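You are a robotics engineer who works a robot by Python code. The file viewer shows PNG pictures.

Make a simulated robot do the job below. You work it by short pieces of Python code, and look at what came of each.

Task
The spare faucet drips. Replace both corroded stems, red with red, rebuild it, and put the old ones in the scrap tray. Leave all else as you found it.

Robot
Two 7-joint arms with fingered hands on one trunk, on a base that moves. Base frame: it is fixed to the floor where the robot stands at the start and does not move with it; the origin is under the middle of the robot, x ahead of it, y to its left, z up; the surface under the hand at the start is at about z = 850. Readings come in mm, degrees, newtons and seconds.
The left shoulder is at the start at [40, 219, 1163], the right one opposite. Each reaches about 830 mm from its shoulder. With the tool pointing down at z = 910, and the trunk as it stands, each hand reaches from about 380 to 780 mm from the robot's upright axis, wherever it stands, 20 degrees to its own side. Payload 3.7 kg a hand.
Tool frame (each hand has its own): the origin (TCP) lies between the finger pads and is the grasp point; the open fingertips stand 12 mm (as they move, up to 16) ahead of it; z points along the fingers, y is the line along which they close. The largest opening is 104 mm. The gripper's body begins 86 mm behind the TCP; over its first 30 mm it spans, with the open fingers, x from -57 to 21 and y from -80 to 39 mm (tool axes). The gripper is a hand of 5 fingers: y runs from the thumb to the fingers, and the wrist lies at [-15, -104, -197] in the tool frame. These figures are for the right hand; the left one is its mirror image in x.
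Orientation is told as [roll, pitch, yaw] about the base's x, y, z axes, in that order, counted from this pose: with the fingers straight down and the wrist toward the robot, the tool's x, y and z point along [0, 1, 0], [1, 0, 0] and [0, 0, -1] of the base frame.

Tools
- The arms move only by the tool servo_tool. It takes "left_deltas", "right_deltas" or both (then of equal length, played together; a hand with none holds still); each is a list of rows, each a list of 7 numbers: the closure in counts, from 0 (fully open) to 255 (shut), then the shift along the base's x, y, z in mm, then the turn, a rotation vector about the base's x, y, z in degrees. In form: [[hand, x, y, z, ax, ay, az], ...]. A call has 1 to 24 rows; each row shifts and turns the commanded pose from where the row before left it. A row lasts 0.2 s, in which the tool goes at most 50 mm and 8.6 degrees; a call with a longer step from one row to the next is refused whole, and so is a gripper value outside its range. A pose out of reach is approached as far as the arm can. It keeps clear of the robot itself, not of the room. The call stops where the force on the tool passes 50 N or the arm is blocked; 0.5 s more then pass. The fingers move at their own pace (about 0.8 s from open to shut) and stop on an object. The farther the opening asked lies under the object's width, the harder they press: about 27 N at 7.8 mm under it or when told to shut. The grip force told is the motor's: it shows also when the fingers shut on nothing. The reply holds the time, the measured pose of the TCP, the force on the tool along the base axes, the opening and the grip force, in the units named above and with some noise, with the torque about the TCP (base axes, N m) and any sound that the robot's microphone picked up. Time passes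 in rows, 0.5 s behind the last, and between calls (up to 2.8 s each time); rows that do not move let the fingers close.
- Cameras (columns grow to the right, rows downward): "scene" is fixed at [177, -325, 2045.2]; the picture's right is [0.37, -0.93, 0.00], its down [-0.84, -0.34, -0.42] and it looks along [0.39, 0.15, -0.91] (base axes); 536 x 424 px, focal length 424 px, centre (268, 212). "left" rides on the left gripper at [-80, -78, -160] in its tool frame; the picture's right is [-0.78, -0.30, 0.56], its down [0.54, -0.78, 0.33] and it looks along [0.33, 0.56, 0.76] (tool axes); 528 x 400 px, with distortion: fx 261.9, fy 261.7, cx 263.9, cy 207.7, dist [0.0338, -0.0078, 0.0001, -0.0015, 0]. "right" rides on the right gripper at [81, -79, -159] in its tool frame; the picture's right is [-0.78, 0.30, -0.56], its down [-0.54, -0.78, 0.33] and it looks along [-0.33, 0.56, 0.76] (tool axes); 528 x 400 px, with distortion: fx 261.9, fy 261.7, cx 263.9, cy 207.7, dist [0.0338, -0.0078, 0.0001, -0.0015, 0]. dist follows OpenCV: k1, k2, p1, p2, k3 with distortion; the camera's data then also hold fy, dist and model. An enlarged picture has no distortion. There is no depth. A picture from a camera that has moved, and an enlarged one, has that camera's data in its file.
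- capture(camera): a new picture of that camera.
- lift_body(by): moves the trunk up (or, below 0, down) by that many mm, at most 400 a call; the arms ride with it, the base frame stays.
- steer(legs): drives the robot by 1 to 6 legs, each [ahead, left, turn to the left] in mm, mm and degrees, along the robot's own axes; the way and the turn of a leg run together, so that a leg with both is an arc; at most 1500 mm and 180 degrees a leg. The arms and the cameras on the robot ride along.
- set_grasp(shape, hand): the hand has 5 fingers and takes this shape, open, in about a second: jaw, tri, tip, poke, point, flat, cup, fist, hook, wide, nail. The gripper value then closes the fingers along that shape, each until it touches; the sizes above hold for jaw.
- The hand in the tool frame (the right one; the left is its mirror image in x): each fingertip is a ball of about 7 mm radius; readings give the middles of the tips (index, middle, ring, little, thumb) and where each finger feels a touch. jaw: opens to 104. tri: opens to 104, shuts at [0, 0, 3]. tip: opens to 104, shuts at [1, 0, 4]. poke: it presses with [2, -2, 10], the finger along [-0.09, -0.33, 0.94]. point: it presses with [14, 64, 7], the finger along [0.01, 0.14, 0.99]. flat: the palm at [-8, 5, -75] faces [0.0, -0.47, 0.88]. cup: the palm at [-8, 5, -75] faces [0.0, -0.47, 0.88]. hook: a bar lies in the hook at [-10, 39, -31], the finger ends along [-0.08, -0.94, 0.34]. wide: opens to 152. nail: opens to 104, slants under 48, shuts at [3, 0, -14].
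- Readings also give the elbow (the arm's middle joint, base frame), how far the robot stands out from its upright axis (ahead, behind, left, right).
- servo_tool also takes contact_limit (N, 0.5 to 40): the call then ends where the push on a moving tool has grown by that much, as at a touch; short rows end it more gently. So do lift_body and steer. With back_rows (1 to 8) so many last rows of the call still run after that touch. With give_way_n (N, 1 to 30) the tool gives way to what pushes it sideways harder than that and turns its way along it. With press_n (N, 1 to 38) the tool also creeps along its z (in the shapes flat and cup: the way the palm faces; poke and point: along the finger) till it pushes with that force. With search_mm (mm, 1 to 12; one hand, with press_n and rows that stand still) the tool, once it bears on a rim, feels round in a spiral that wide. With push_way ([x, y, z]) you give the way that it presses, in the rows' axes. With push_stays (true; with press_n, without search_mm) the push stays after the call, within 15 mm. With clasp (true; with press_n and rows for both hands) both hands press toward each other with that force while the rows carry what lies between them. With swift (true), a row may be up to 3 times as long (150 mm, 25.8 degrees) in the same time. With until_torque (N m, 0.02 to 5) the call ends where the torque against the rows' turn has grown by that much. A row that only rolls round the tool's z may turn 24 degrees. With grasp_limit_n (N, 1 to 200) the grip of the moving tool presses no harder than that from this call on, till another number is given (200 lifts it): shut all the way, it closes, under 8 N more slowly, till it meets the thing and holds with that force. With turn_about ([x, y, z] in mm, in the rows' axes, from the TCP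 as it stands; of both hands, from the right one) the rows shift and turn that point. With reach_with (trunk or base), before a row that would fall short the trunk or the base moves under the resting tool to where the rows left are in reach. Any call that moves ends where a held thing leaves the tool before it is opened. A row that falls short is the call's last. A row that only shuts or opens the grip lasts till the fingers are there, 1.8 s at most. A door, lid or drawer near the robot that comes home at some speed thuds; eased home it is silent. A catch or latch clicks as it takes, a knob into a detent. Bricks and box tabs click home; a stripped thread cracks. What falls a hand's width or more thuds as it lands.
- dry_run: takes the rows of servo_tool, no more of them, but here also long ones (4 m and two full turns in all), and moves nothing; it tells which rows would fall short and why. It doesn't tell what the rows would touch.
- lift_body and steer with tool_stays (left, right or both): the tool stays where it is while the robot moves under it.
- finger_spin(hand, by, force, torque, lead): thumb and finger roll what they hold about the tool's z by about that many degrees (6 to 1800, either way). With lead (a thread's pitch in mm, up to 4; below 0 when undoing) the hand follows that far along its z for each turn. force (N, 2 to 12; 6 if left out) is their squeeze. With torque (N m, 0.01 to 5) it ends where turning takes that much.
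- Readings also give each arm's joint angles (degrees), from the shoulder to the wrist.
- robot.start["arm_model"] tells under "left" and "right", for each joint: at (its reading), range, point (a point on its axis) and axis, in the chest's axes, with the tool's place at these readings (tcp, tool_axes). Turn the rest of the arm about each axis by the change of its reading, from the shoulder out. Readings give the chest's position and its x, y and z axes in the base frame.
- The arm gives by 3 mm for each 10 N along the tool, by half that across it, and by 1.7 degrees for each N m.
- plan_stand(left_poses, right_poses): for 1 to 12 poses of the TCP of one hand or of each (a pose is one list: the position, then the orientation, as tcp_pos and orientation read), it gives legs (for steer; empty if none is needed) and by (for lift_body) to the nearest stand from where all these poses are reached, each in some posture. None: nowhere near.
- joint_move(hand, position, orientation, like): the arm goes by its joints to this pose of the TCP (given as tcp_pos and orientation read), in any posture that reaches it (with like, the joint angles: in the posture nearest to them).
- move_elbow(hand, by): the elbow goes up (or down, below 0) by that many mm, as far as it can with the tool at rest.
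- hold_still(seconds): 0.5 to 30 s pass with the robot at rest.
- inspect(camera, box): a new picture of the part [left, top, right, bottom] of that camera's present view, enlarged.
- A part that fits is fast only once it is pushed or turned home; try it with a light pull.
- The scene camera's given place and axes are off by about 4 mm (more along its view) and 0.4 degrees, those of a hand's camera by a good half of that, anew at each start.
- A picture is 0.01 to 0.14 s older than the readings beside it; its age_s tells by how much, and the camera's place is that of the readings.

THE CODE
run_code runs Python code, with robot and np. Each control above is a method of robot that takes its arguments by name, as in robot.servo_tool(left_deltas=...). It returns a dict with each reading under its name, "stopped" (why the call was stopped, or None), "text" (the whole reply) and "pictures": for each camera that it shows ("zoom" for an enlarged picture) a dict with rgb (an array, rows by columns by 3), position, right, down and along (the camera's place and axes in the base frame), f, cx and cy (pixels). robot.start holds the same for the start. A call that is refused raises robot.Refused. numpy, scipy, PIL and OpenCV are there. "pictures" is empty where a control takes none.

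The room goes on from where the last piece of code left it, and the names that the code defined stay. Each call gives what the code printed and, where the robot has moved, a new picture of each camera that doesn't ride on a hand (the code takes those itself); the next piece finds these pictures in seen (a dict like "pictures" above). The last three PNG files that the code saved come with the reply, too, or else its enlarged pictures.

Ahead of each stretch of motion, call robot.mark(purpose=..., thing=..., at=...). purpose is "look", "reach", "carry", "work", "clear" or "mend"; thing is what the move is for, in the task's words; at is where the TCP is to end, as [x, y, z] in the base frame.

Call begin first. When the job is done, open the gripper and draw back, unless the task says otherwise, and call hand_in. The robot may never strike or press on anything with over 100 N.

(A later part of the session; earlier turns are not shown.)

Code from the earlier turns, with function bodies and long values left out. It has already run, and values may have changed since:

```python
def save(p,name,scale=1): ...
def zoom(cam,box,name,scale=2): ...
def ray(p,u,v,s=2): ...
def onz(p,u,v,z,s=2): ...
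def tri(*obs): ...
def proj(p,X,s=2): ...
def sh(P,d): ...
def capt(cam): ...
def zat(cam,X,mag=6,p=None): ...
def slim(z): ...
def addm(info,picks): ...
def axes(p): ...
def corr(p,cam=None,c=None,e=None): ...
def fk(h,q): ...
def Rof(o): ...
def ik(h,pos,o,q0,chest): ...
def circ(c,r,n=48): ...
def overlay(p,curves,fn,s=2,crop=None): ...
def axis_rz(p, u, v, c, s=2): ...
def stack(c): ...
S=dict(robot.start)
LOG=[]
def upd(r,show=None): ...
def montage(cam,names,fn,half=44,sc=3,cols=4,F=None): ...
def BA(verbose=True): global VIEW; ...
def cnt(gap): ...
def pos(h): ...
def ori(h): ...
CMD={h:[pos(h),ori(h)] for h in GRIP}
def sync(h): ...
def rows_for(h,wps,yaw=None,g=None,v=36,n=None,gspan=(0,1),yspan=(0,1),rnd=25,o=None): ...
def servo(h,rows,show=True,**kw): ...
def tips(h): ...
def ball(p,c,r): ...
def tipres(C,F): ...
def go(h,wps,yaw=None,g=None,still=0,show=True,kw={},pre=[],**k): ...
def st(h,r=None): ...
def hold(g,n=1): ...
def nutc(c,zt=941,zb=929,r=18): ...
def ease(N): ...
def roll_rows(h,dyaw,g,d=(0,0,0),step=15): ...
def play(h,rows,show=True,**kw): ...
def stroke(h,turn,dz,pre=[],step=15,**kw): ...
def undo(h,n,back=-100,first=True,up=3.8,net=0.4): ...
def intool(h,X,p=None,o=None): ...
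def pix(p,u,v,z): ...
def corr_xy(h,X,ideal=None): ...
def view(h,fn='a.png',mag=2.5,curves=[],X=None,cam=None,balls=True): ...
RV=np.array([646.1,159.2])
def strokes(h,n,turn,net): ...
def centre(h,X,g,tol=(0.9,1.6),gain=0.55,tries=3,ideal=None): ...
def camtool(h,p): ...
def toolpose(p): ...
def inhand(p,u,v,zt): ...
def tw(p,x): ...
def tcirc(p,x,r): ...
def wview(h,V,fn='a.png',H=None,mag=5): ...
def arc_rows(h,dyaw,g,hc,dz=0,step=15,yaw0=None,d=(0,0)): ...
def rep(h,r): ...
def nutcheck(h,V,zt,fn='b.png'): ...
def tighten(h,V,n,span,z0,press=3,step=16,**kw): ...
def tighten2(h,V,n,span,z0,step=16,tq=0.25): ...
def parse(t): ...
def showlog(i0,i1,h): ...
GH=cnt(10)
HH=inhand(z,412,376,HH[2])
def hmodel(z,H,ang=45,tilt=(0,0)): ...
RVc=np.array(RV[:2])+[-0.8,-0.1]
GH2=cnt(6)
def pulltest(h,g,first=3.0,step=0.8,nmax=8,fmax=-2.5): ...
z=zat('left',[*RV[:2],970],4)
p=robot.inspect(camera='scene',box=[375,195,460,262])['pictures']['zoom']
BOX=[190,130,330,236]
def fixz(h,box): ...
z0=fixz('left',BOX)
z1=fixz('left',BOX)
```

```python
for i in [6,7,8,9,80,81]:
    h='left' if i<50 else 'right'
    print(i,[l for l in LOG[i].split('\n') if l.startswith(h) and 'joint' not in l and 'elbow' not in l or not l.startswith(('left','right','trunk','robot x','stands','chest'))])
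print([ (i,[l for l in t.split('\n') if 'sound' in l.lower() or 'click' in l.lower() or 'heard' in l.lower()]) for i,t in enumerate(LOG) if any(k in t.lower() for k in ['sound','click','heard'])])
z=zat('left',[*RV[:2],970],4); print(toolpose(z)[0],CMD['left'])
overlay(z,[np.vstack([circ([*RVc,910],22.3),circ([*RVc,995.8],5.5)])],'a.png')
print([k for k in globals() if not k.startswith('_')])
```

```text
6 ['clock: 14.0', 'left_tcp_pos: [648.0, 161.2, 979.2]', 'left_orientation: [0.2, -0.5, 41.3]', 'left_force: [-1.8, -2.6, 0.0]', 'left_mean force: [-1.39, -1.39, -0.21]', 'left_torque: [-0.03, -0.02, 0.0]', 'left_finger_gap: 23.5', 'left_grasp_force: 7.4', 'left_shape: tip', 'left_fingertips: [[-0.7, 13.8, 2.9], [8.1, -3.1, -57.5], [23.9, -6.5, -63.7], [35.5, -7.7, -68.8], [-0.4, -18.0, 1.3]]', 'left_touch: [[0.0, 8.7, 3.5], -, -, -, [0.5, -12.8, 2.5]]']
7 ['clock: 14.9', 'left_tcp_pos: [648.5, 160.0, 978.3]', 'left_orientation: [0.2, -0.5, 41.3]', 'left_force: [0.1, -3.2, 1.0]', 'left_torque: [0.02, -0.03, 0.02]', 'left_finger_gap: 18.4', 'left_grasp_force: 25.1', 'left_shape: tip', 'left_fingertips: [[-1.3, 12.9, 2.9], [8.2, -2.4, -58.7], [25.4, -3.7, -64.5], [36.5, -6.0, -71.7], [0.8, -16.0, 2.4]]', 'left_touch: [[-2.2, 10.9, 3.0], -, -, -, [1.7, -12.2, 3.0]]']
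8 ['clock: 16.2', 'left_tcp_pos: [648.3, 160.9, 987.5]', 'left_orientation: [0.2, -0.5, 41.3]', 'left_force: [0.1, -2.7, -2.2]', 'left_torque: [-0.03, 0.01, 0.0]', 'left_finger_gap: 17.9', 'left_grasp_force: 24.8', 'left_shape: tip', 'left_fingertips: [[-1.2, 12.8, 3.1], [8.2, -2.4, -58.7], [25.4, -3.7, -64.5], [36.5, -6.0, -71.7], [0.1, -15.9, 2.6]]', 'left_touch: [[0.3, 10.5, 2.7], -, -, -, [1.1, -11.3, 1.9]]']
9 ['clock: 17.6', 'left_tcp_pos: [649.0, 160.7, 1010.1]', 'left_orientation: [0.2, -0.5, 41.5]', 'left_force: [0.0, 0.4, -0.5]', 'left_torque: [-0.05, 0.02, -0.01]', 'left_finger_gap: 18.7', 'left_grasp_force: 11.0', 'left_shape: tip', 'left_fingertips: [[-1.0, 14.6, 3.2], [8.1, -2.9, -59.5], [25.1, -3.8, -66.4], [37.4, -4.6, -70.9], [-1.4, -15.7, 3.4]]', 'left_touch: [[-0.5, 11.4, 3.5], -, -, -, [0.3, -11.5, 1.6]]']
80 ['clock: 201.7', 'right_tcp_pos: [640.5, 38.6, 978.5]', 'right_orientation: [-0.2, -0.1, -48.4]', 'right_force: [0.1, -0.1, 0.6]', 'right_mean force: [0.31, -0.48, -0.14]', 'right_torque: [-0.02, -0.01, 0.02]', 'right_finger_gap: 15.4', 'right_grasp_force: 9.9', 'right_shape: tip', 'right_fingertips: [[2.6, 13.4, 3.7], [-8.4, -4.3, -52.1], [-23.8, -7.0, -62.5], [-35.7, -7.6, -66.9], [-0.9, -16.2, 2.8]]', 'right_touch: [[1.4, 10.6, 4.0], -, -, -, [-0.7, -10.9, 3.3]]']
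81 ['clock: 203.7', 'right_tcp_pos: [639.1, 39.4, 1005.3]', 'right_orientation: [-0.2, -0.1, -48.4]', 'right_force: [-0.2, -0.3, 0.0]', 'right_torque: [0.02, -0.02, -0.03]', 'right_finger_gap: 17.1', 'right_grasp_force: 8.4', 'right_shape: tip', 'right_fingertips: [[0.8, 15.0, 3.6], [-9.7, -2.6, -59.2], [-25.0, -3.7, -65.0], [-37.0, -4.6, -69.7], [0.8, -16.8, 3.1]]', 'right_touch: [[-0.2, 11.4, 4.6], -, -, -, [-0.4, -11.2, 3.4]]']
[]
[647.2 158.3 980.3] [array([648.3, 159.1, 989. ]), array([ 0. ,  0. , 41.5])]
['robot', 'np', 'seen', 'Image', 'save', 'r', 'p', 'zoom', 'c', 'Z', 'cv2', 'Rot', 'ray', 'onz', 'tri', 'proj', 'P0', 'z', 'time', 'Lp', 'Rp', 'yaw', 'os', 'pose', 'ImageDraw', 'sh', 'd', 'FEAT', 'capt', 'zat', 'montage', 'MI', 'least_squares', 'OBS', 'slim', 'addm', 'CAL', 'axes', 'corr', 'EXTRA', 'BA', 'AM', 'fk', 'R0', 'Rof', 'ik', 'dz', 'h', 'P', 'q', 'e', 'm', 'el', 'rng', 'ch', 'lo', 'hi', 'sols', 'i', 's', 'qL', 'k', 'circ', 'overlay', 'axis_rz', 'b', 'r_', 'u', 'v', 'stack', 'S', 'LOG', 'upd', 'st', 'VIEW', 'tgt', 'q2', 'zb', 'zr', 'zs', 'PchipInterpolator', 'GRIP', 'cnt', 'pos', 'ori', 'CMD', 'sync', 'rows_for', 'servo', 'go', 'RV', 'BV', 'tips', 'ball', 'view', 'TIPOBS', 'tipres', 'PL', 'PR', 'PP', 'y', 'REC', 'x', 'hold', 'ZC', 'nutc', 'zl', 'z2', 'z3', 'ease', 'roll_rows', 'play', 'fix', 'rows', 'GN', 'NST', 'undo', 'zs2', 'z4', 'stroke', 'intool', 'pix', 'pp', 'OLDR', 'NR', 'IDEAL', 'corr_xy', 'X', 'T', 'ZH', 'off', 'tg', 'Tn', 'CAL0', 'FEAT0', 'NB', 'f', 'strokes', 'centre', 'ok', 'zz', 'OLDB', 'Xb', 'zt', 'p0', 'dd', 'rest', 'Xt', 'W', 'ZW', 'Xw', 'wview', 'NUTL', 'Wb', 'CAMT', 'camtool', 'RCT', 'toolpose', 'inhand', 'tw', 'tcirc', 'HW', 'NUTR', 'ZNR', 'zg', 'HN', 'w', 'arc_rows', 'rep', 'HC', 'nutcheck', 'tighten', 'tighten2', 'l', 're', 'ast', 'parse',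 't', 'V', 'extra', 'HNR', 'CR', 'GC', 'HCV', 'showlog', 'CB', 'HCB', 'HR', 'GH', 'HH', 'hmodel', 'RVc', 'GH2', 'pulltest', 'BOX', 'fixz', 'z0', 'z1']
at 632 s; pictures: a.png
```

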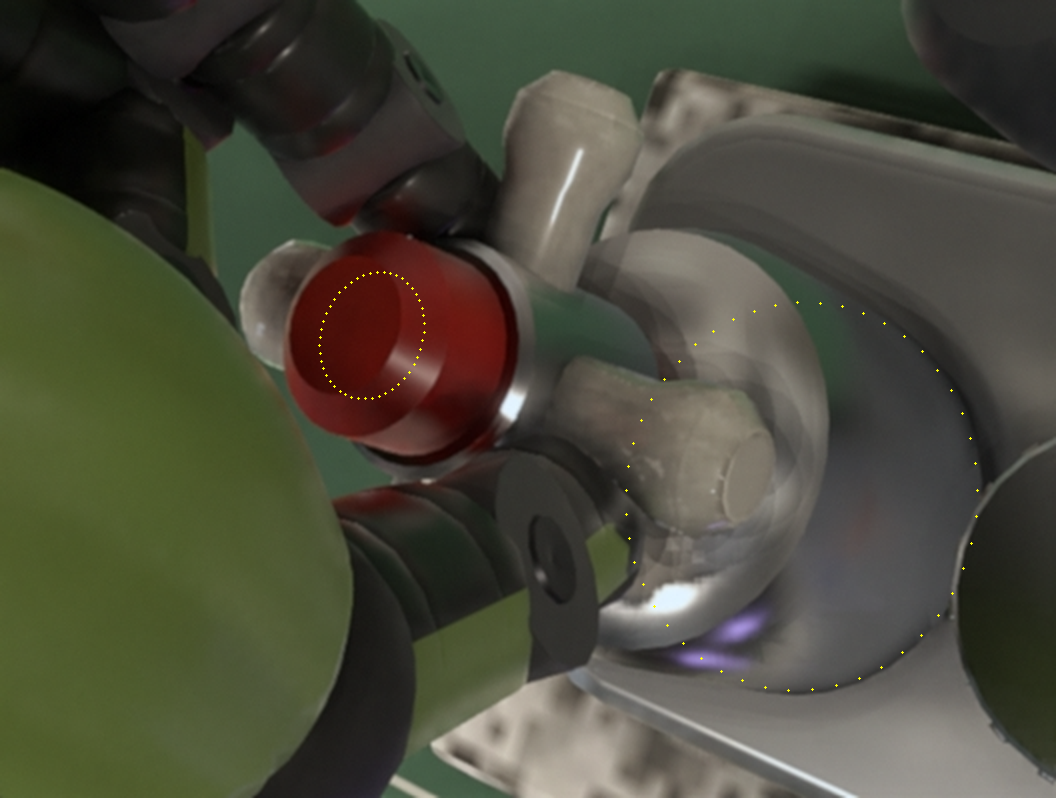

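```python
robot.mark(purpose='work',thing='red handle',at=[647.8,159,997])
CMD['left'][0][2]=pos('left')[2]
r=play('left',[[GH2,0.8,-0.9,1.0,0,0,0],[GH2,0,0,3.5,0,0,0],[GH2,0,0,5,0,0,0],[GH2,0,0,5,0,0,0],[GH2,0,0,2.5,0,0,0]],contact_limit=8)
z=zat('left',[*RV[:2],975],4); w=tw(z,HH+[0,0,36.5]); print('off',w[:2]-RVc,w[2],toolpose(z)[0],CMD['left'],S['left_fingertips'])
overlay(z,hmodel(z,HH)+[np.vstack([circ([*RVc,948],5),circ([*RVc,910],22.3)])],'a.png')
```

```text
left t 633.9 pos [649.5, 159.4, 999.7] ori [-0.4, -0.4, 41.5] F [-0.6, 0.2, -0.3]  T [-0.02, 0.03, -0.02] gap 16.3 grip 9.9
   | left_touch: [[0.0, 9.4, 3.2], -, -, -, [2.2, -12.8, 3.2]]
off [ 0.8 -0.2] 978.6303909933524 [648.3 159.4 997.4] [array([649.1, 158.2, 997.2]), array([ 0. ,  0. , 41.5])] [[-1.1, 13.6, 3.5], [7.6, -2.5, -59.5], [25.1, -4.4, -65.9], [36.7, -6.1, -70.9], [0.5, -18.0, 1.2]]
at 634 s; pictures: scene, a.png
```

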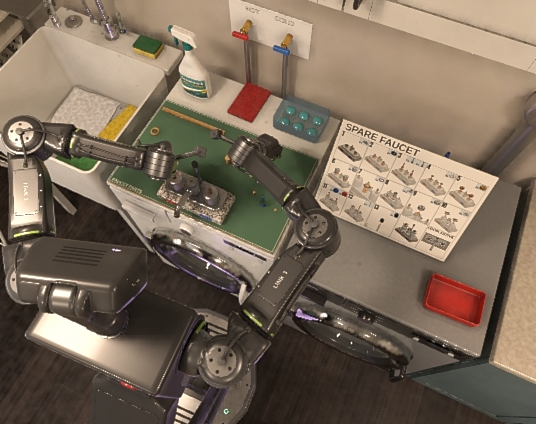

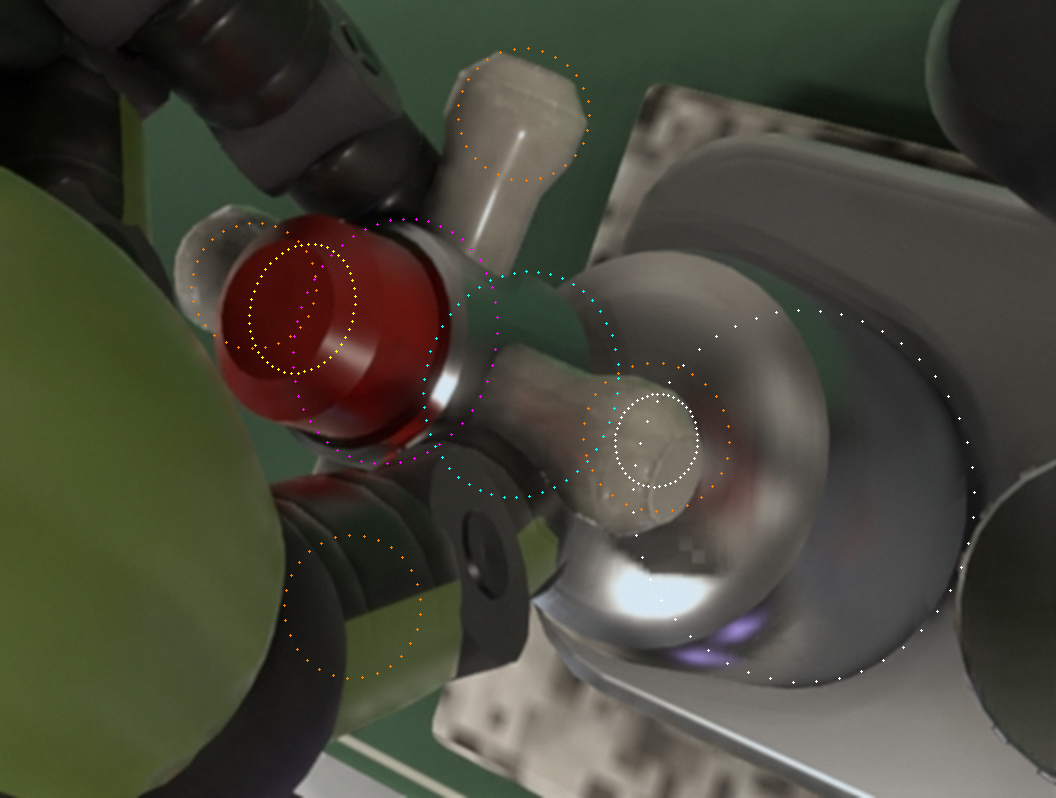

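```python
r=play('left',[[GH2,0,0,-1.5,0,0,0]]+[[GH2,0,0,-3,0,0,0]]*8,contact_limit=4)
z=zat('left',[*RV[:2],970],4); w=tw(z,HH+[0,0,36.5]); print('off',w[:2]-RVc,w[2],toolpose(z)[0],CMD['left'])
overlay(z,[np.vstack([circ([*RVc,910],22.3),circ([*RVc,995.8],5.5)])],'a.png')
```

```text
left t 638.5 pos [649.5, 159.7, 975.5] ori [-0.4, -0.4, 41.4] F [-0.6, 0.4, 0.9]  T [-0.02, 0.01, 0.0] gap 16.7 grip 13.7
   | left_touch: [[0.2, 9.5, 3.1], -, -, -, [1.5, -13.8, 1.7]]
   | stopped in row 9 (left hand): the force on the tool changed by as much as was asked; the commanded pose now lies on the row's line, as far along as the tool got
STOP stopped in row 9 (left hand): the force on the tool changed by as much as was asked; the commanded pose now lies on the row's line, as far along as the tool got
off [ 1.1 -0.3] 957.86160126257 [648.6 159.3 976.6] [array([649.5, 159.7, 975.5]), array([-0.4, -0.4, 41.4])]
at 639 s; pictures: scene, a.png
```

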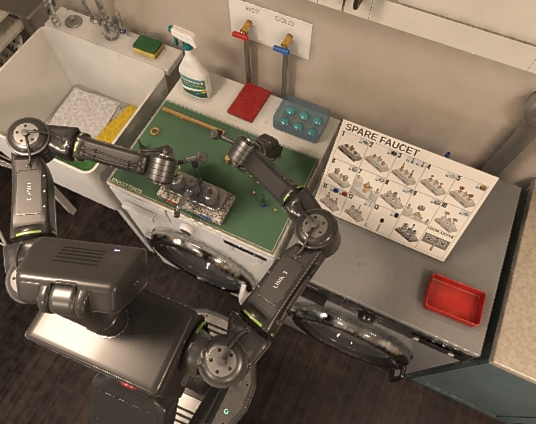

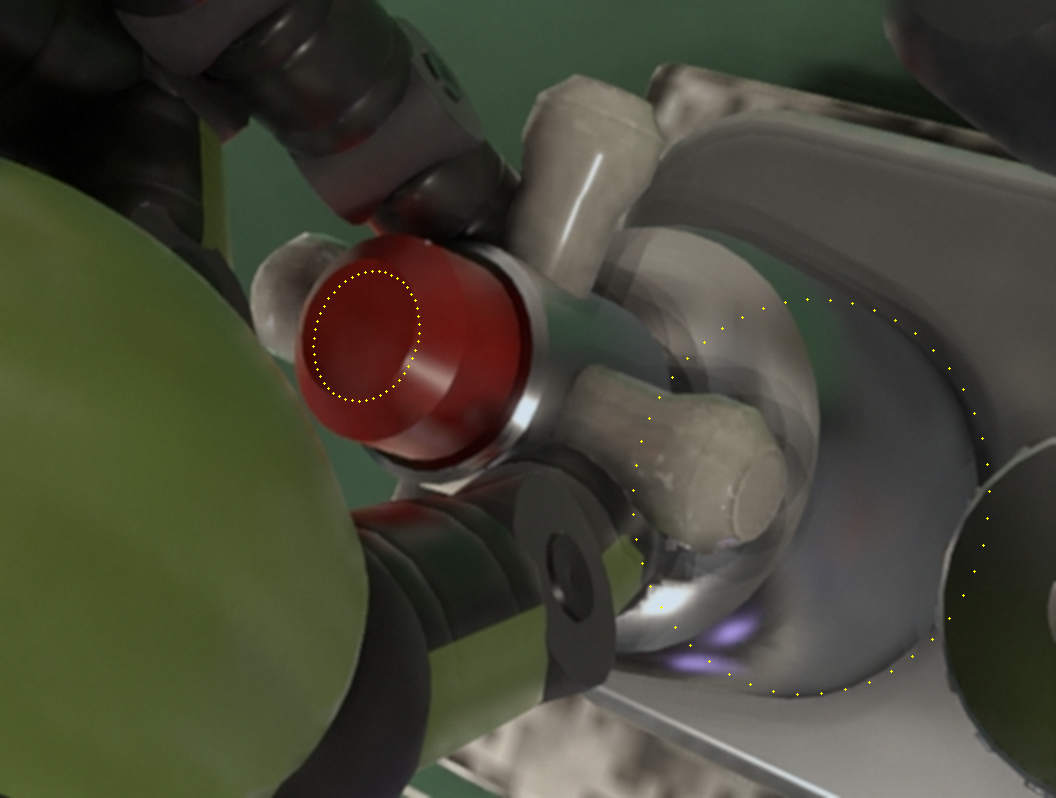

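```python
CMD['left'][1]=np.array([0,0,41.5])
GH3=cnt(4)
r=play('left',hold(GH3,9),press_n=26,grasp_limit_n=30)
z=zat('left',[*RV[:2],970],4); print(toolpose(z)[0],CMD['left'],S['left_fingertips'])
overlay(z,[np.vstack([circ([*RVc,910],22.3),circ([*RVc,995.8],5.5)])],'a.png')
```

```text
left t 643.4 pos [651.4, 155.7, 965.3] ori [-1.3, -0.9, 41.4] F [0.6, -1.6, 23.5] ('mean', [-0.82, -1.72, 21.46]) T [-0.06, -0.02, -0.02] gap 15.6 grip 26.8
   | left_touch: [[0.0, 8.2, 0.5], [7.2, 3.1, -31.6], -, -, [1.2, -11.9, -1.5]]
[650.1 154.9 964.6] [array([649.5, 159.7, 975.5]), array([ 0. ,  0. , 41.5])] [[-0.8, 9.7, 3.4], [8.3, -1.5, -59.6], [25.1, -4.4, -65.9], [36.7, -6.1, -70.9], [0.8, -14.4, 1.7]]
at 644 s; pictures: scene, a.png
```

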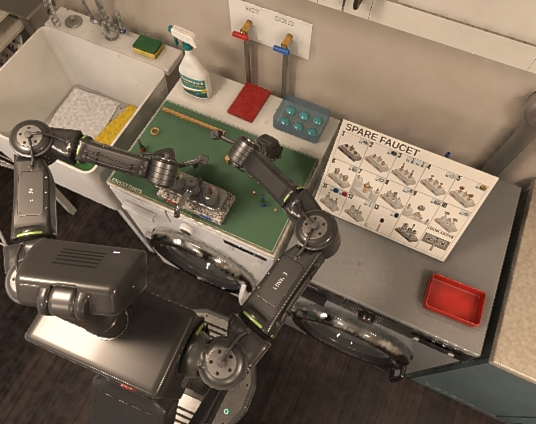

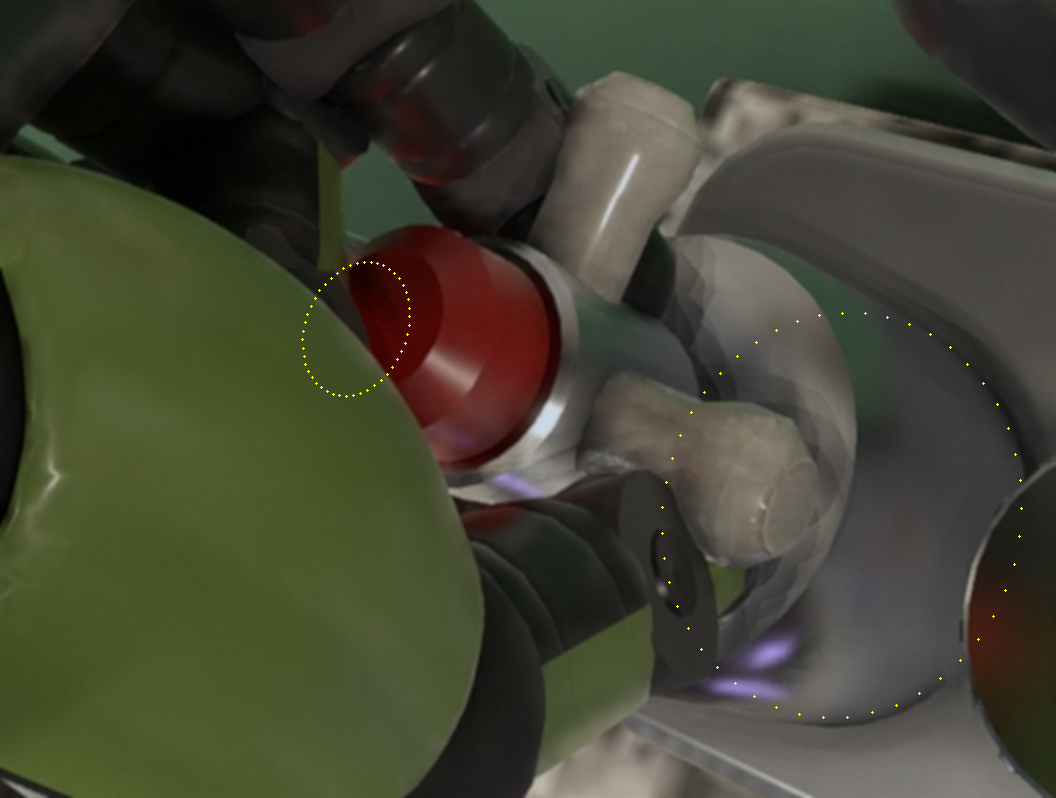

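```python
def unload(h,g,first,n=5):
    r=play(h,[[g,0,0,first/2,0,0,0]]*2+hold(g,2),show=False)
    for i in range(n):
        f=np.array(r.get(h+'_mean force',S[h+'_force'])); print(i,pos(h),'F',f,S[h+'_grasp_force'],S[h+'_finger_gap'])
        if f[2]<1.5: break
        d=np.clip(f[:2]*0.25,-1,1)
        r=play(h,[[g,float(d[0]),float(d[1]),float(min(6,f[2]*0.55)),0,0,0]]+hold(g,2),show=False)
    return r
r=unload('left',GH3,9)
z=zat('left',[*RV[:2],970],4); print(toolpose(z)[0],CMD['left'],S['left_fingertips'],r.get('left_touch'))
overlay(z,[np.vstack([circ([*RVc,910],22.3),circ([*RVc,995.8],5.5)])],'a.png')
zs=zat('scene',[*RV[:2],960],8); overlay(zs,[circ([*RV[:2],947.5],5),circ([*RV[:2],910],22.3)],'b.png')
```

```text
0 [649.1 157.2 965.9] F [ 2.4 -2.8  8.1] 26.9 15.4
1 [649.1 157.4 966.4] F [ 1.9 -2.7  1. ] 27.5 15.2
[649.4 157.3 967.1] [array([650.1, 159. , 988.9]), array([ 0. ,  0. , 41.5])] [[-0.8, 9.7, 3.4], [8.1, -2.3, -59.5], [25.1, -4.4, -65.9], [36.7, -6.1, -70.9], [0.4, -16.1, 3.2]] [[-0.4, 8.9, 1.0], None, None, None, [1.2, -12.9, -0.6]]
at 648 s; pictures: scene, a.png, b.png
```

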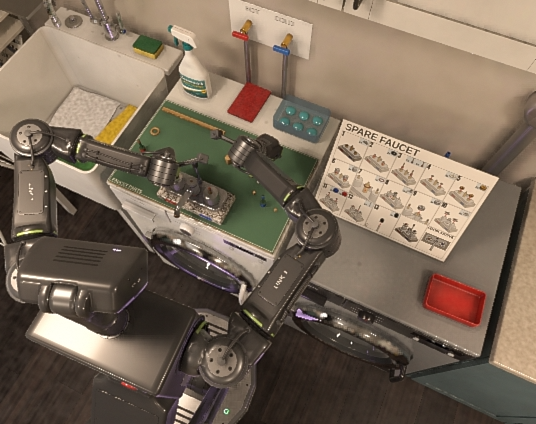

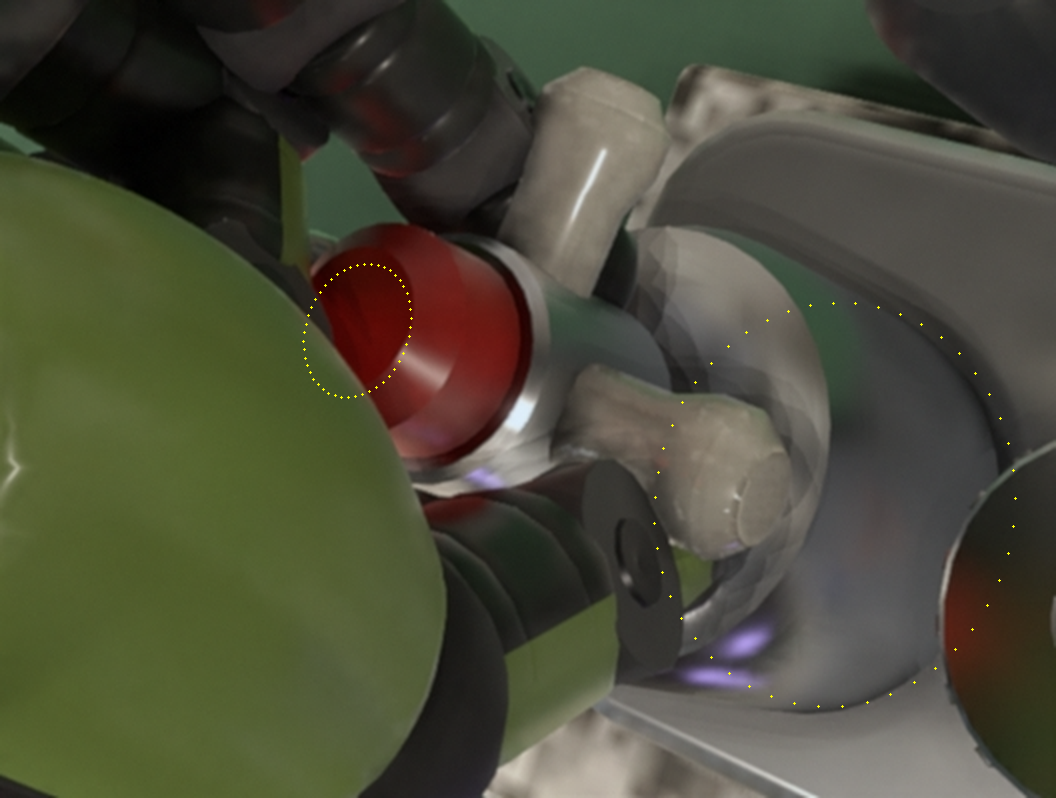

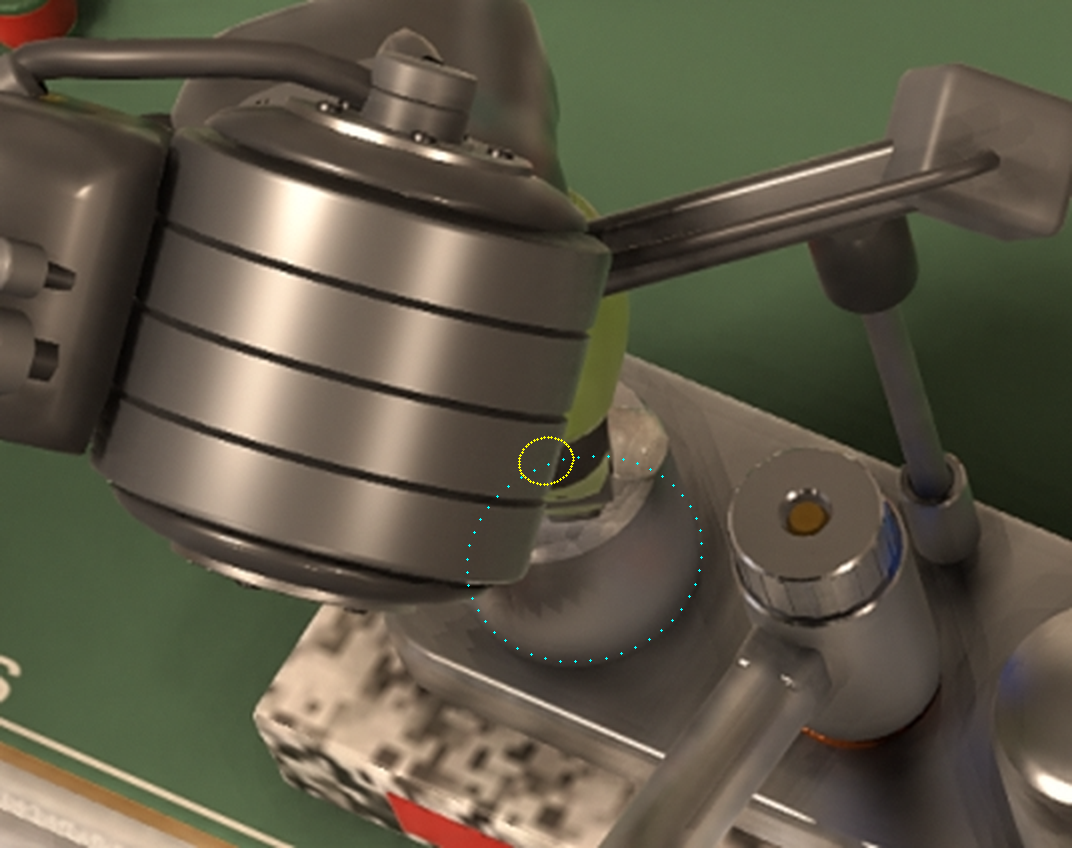

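```python
BOX=[190,215,330,321]
r=play('left',[[GH3,0.7,-1.0,0.5,0,0,0]]+hold(GH3,2),show=False); print(pos('left'),r.get('left_mean force'))
z0=fixz('left',BOX); print(toolpose(z0)[0])
r=play('left',[[GH3,0,0,0.6,0,0,0]]*6+hold(GH3,3),contact_limit=2.5)
z1=fixz('left',BOX); print(toolpose(z1)[0])
overlay(z0,[np.vstack([circ([*RVc,910],22.3),circ([*RVc,995.8],5.5)])],'a.png')
overlay(z1,[np.vstack([circ([*RVc,910],22.3),circ([*RVc,995.8],5.5)])],'b.png')
```

```text
[651.6 155.  966.2] [1.12, -0.89, 0.45]
[650.7 156.2 965.8]
left t 652.3 pos [651.6, 155.0, 966.2] ori [-0.5, -0.3, 41.5] F [1.0, -0.6, -0.6]  T [-0.07, -0.08, 0.04] gap 16.3 grip 17.7
   | left_touch: [[-1.2, 8.5, 1.2], -, -, -, [0.8, -13.2, -0.7]]
   | stopped in row 4 (left hand): the force on the tool changed by as much as was asked; the commanded pose now lies on the row's line, as far along as the tool got
STOP stopped in row 4 (left hand): the force on the tool changed by as much as was asked; the commanded pose now lies on the row's line, as far along as the tool got
[650.6 156.2 965.8]
at 652 s; pictures: scene, a.png, b.png
```

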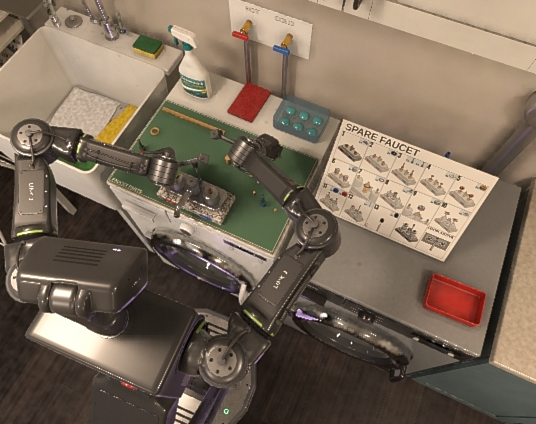

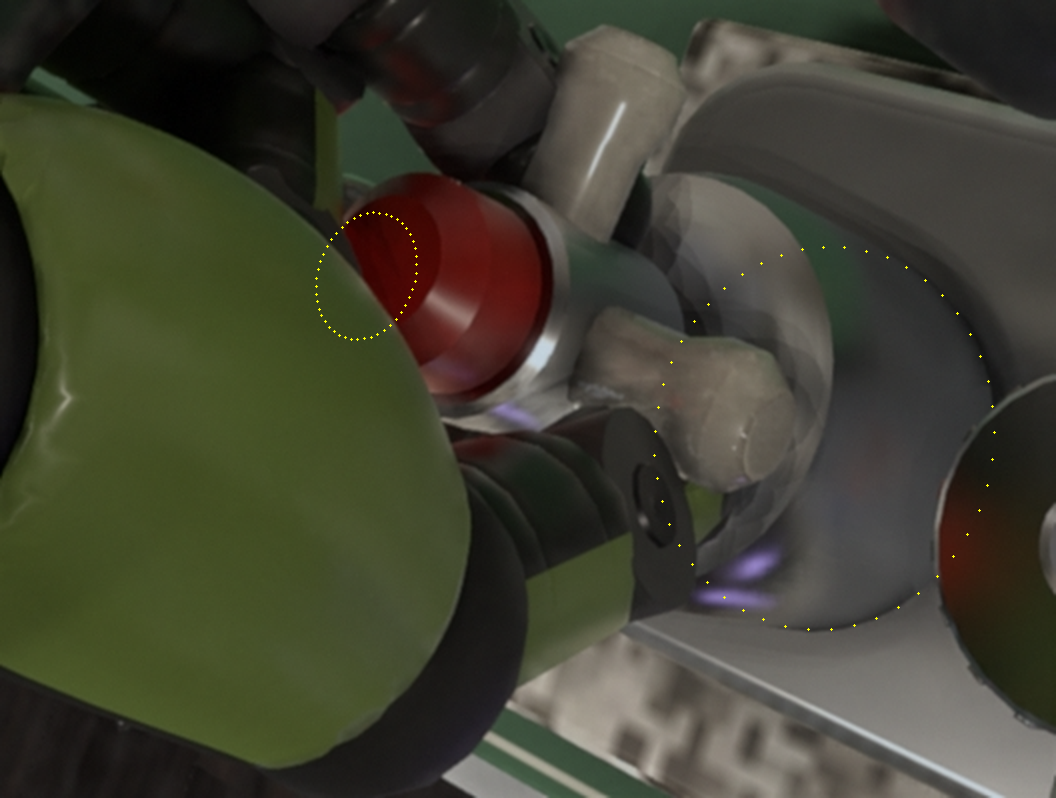

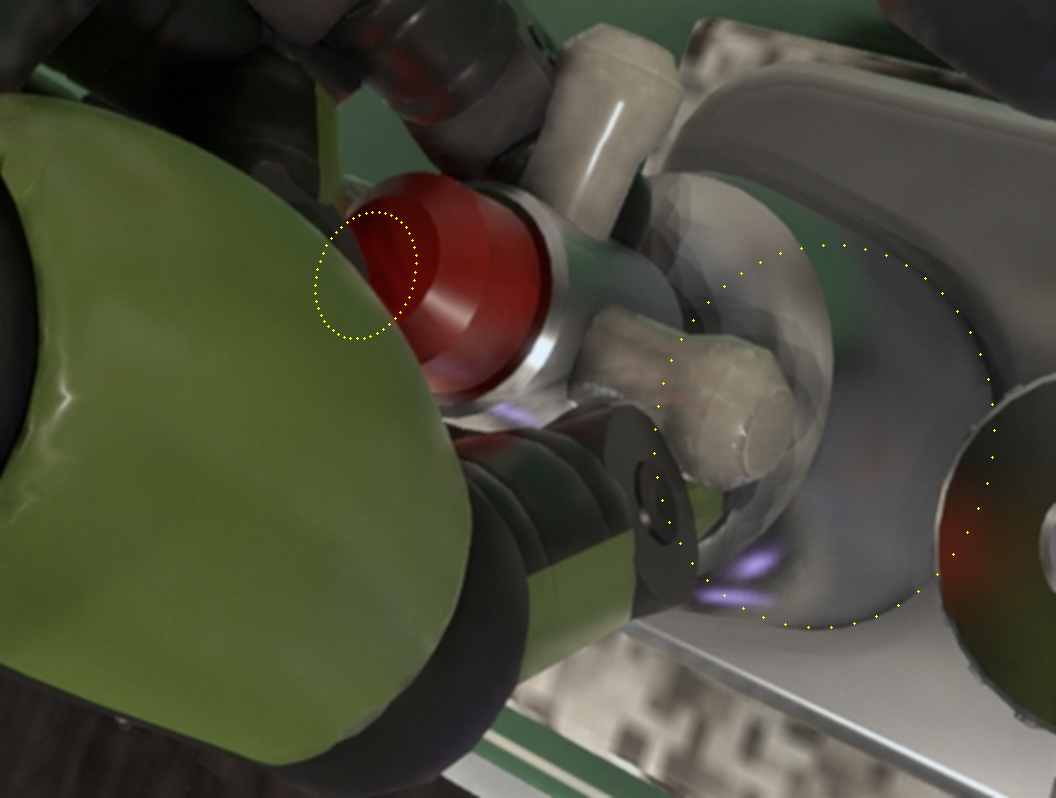

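```python
def meanT(h,n=4):
    T=[];F=[]
    for i in range(n):
        r=upd(robot.hold_still(seconds=0.5)); T.append(S[h+'_torque']); F.append(r.get(h+'_mean force',S[h+'_force']))
    return np.mean(F,0).round(2),np.mean(T,0).round(3)
CMD['left'][1]=np.array([0,0,41.5])
r=play('left',[[GH3,-0.8,1.2,0,0,0,0]]*2+hold(GH3,2),show=False); print(pos('left'),r.get('left_mean force'),S['left_torque'],S['left_grasp_force'])
z0=fixz('left',BOX); print(toolpose(z0)[0])
overlay(z0,[np.vstack([circ([*RVc,910],22.3),circ([*RVc,995.8],5.5)])],'a.png')
```

```text
[650.4 156.7 966. ] [2.4, -3.35, 0.48] [-0.02, -0.07, -0.03] 27.2
[649.1 155.6 964.9]
at 655 s; pictures: scene, a.png
```

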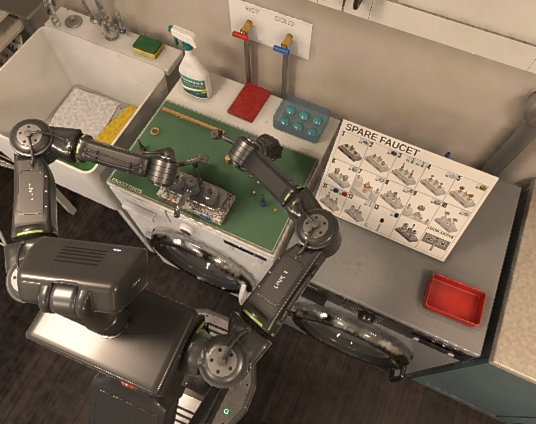

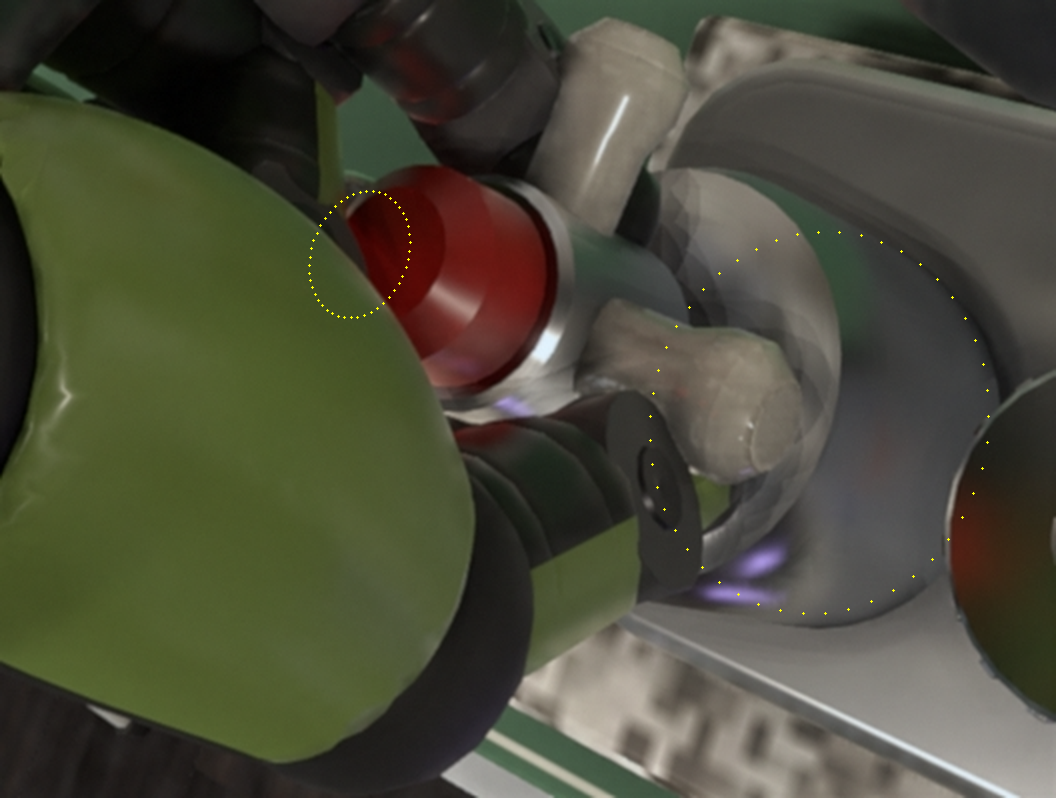

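```python
robot.mark(purpose='mend',thing='red handle',at=[646.5,159.5,978])
c=pos('left'); print(c,CMD['left'])
r=play('left',[[cnt(34),0,0,0,0,0,0],[cnt(34),-1.0,1.0,5,0,0,0],[cnt(34),-1.2,1.2,7,0,0,0]],grasp_limit_n=9)
z0=fixz('left',BOX); print(toolpose(z0)[0],S['left_fingertips'])
overlay(z0,[np.vstack([circ([*RVc,910],22.3),circ([*RVc,995.8],5.5)])],'a.png')
```

```text
[650.4 156.7 966. ] [array([650. , 157.4, 966.2]), array([ 0. ,  0. , 41.5])]
left t 657.6 pos [645.9, 160.5, 977.4] ori [-0.8, -0.3, 41.4] F [-0.3, -0.2, -0.1]  T [0.01, -0.03, -0.01] gap 34.3 grip 0.1
[645.7 162.  977.5] [[-0.7, 24.1, 4.0], [9.1, -4.1, -47.4], [25.1, -5.5, -55.8], [36.0, -6.4, -62.0], [-0.2, -24.9, 3.0]]
at 658 s; pictures: scene, a.png
```

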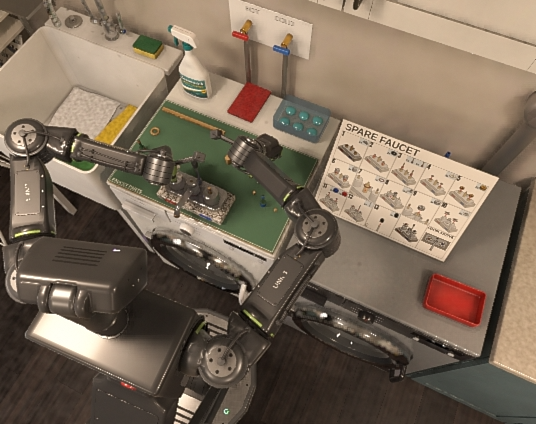

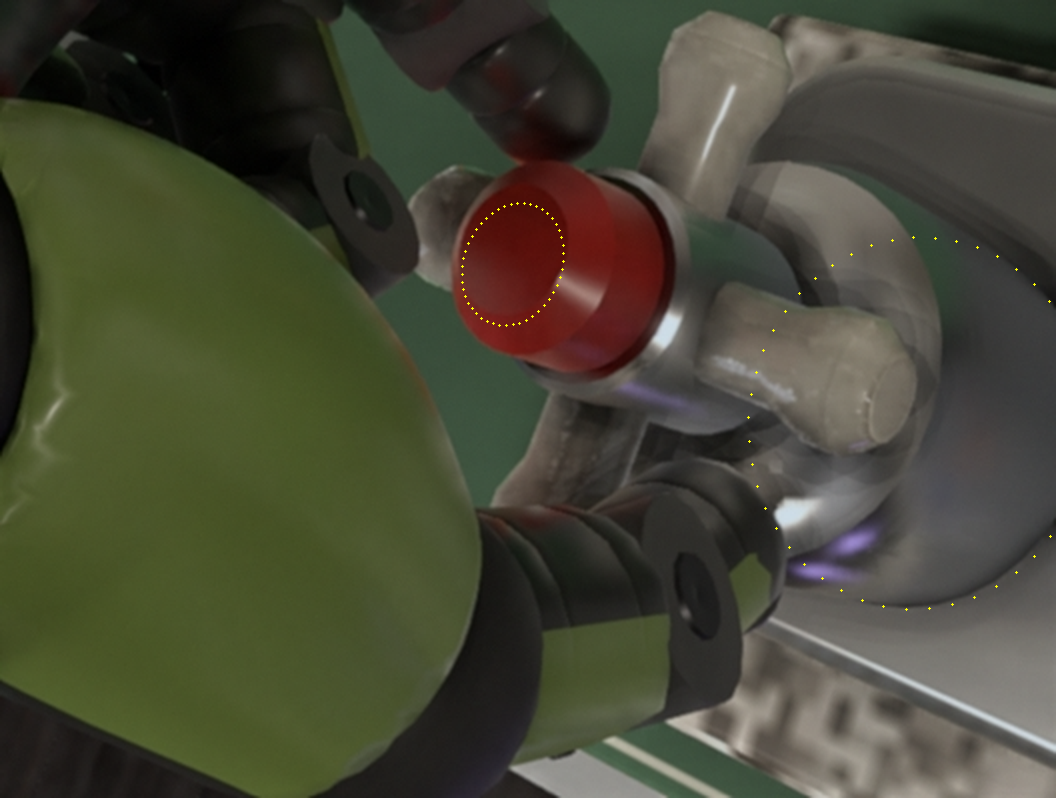

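```python
robot.mark(purpose='work',thing='red handle',at=[647.2,159.8,979])
X=pix(z0,514,252,995.8); print(X,intool('left',X,p=toolpose(z0)[0]))
r=play('left',[[cnt(26),1.1,-0.9,0,0,0,0]]+hold(GH,3),grasp_limit_n=10)
z0=fixz('left',BOX); print(toolpose(z0)[0],S['left_fingertips'])
overlay(z0,[np.vstack([circ([*RVc,910],22.3),circ([*RVc,995.8],5.5)])],'a.png')
f=np.array(r.get('left_mean force',S['left_force']))
if np.linalg.norm(f[:2])<1.5:
    r=play('left',[[GH,0,0,0.6,0,0,0]]*7+hold(GH,3),contact_limit=2.2)
    z1=fixz('left',BOX); print(toolpose(z1)[0])
    overlay(z1,[np.vstack([circ([*RVc,910],22.3),circ([*RVc,995.8],5.5)])],'b.png')
```

```text
[646.4 159.3 995.8] [ -2.7  -1.2 -18.3]
left t 659.3 pos [647.2, 160.7, 977.2] ori [-0.8, -0.3, 41.4] F [-0.9, -1.0, 0.3] ('mean', [-0.5, -0.21, 0.17]) T [0.02, 0.02, 0.02] gap 20.8 grip 9.7
   | left_touch: [[-0.8, 10.1, 2.7], -, -, -, [-1.1, -11.4, 3.7]]
[646.3 160.5 977.6] [[-0.5, 14.1, 2.8], [8.6, -3.3, -55.6], [24.7, -5.8, -62.9], [36.2, -7.0, -68.5], [0.1, -17.7, 1.6]]
left t 661.9 pos [647.4, 160.6, 980.8] ori [-0.8, -0.3, 41.4] F [-0.8, -0.1, -1.1] ('mean', [-1.09, -0.27, -0.65]) T [-0.01, 0.03, -0.05] gap 19.9 grip 4.6
   | left_touch: [[-0.1, 10.4, 4.3], -, -, -, [0.8, -11.7, 3.3]]
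[646.4 160.9 981.3]
at 662 s; pictures: scene, a.png, b.png
```

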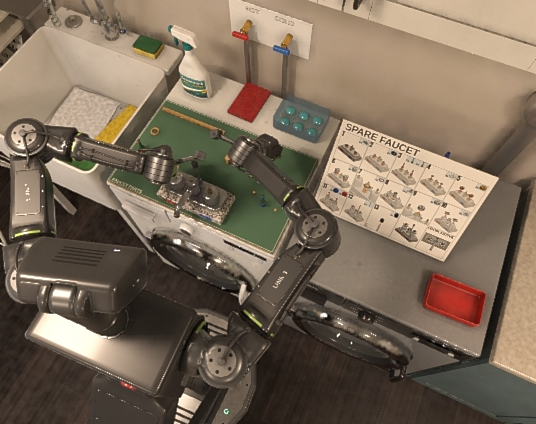

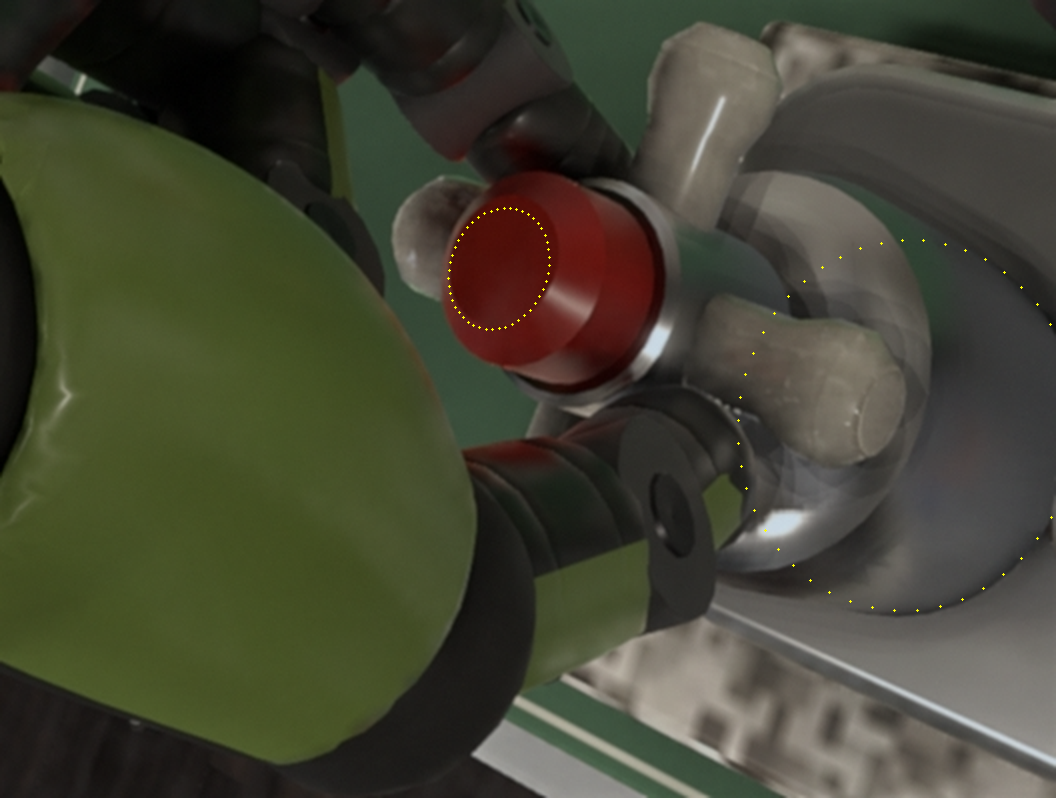

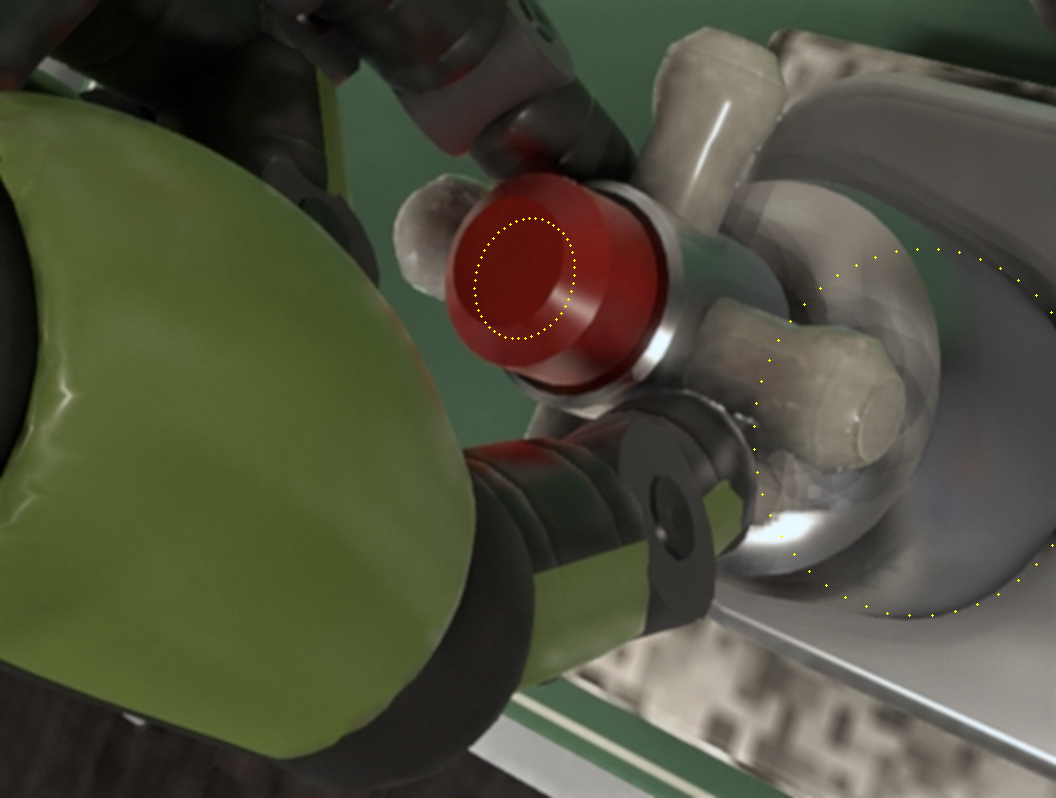

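```python
P=np.array([pix(z1,*uv,977.3) for uv in [(717,93),(833,396),(452,234)]])
aB=np.degrees(np.arctan2(*(P[2]-P[1])[1::-1]))-90; ctr=(P[1]+P[2])/2; aA=np.degrees(np.arctan2(*(P[0]-ctr)[1::-1])); print(ctr,aA,aB)
dy=float(np.clip(-3.3-(aA+aB)/2,-6,6)); print(dy)
robot.mark(purpose='work',thing='red handle',at=[647.2,160.3,976.5])
r=play('left',[[GH,0,0,-1.3,0,0,dy/2]]*2+[[GH,0,0,-1.5,0,0,0]]*5,contact_limit=4,grasp_limit_n=12)
z0=zat('left',[*RV[:2],970],4); print(toolpose(z0)[0])
overlay(z0,[np.vstack([circ([*RVc,910],22.3),circ([*RVc,995.8],5.5)])],'a.png')
```

```text
[646.2 159.8 977.3] -7.186973573186616 -5.99893612314041
3.2929548481635136
left t 663.8 pos [647.2, 160.5, 978.2] ori [-0.5, -0.3, 44.6] F [-1.0, 0.2, 2.3]  T [0.05, -0.03, 0.02] gap 19.0 grip 7.1
   | left_touch: [[-0.9, 9.6, 4.1], -, -, -, [0.0, -12.9, 2.9]]
   | stopped in row 6 (left hand): the force on the tool changed by as much as was asked; the commanded pose now lies on the row's line, as far along as the tool got
STOP stopped in row 6 (left hand): the force on the tool changed by as much as was asked; the commanded pose now lies on the row's line, as far along as the tool got
[647.  160.2 977.5]
at 664 s; pictures: scene, a.png
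```

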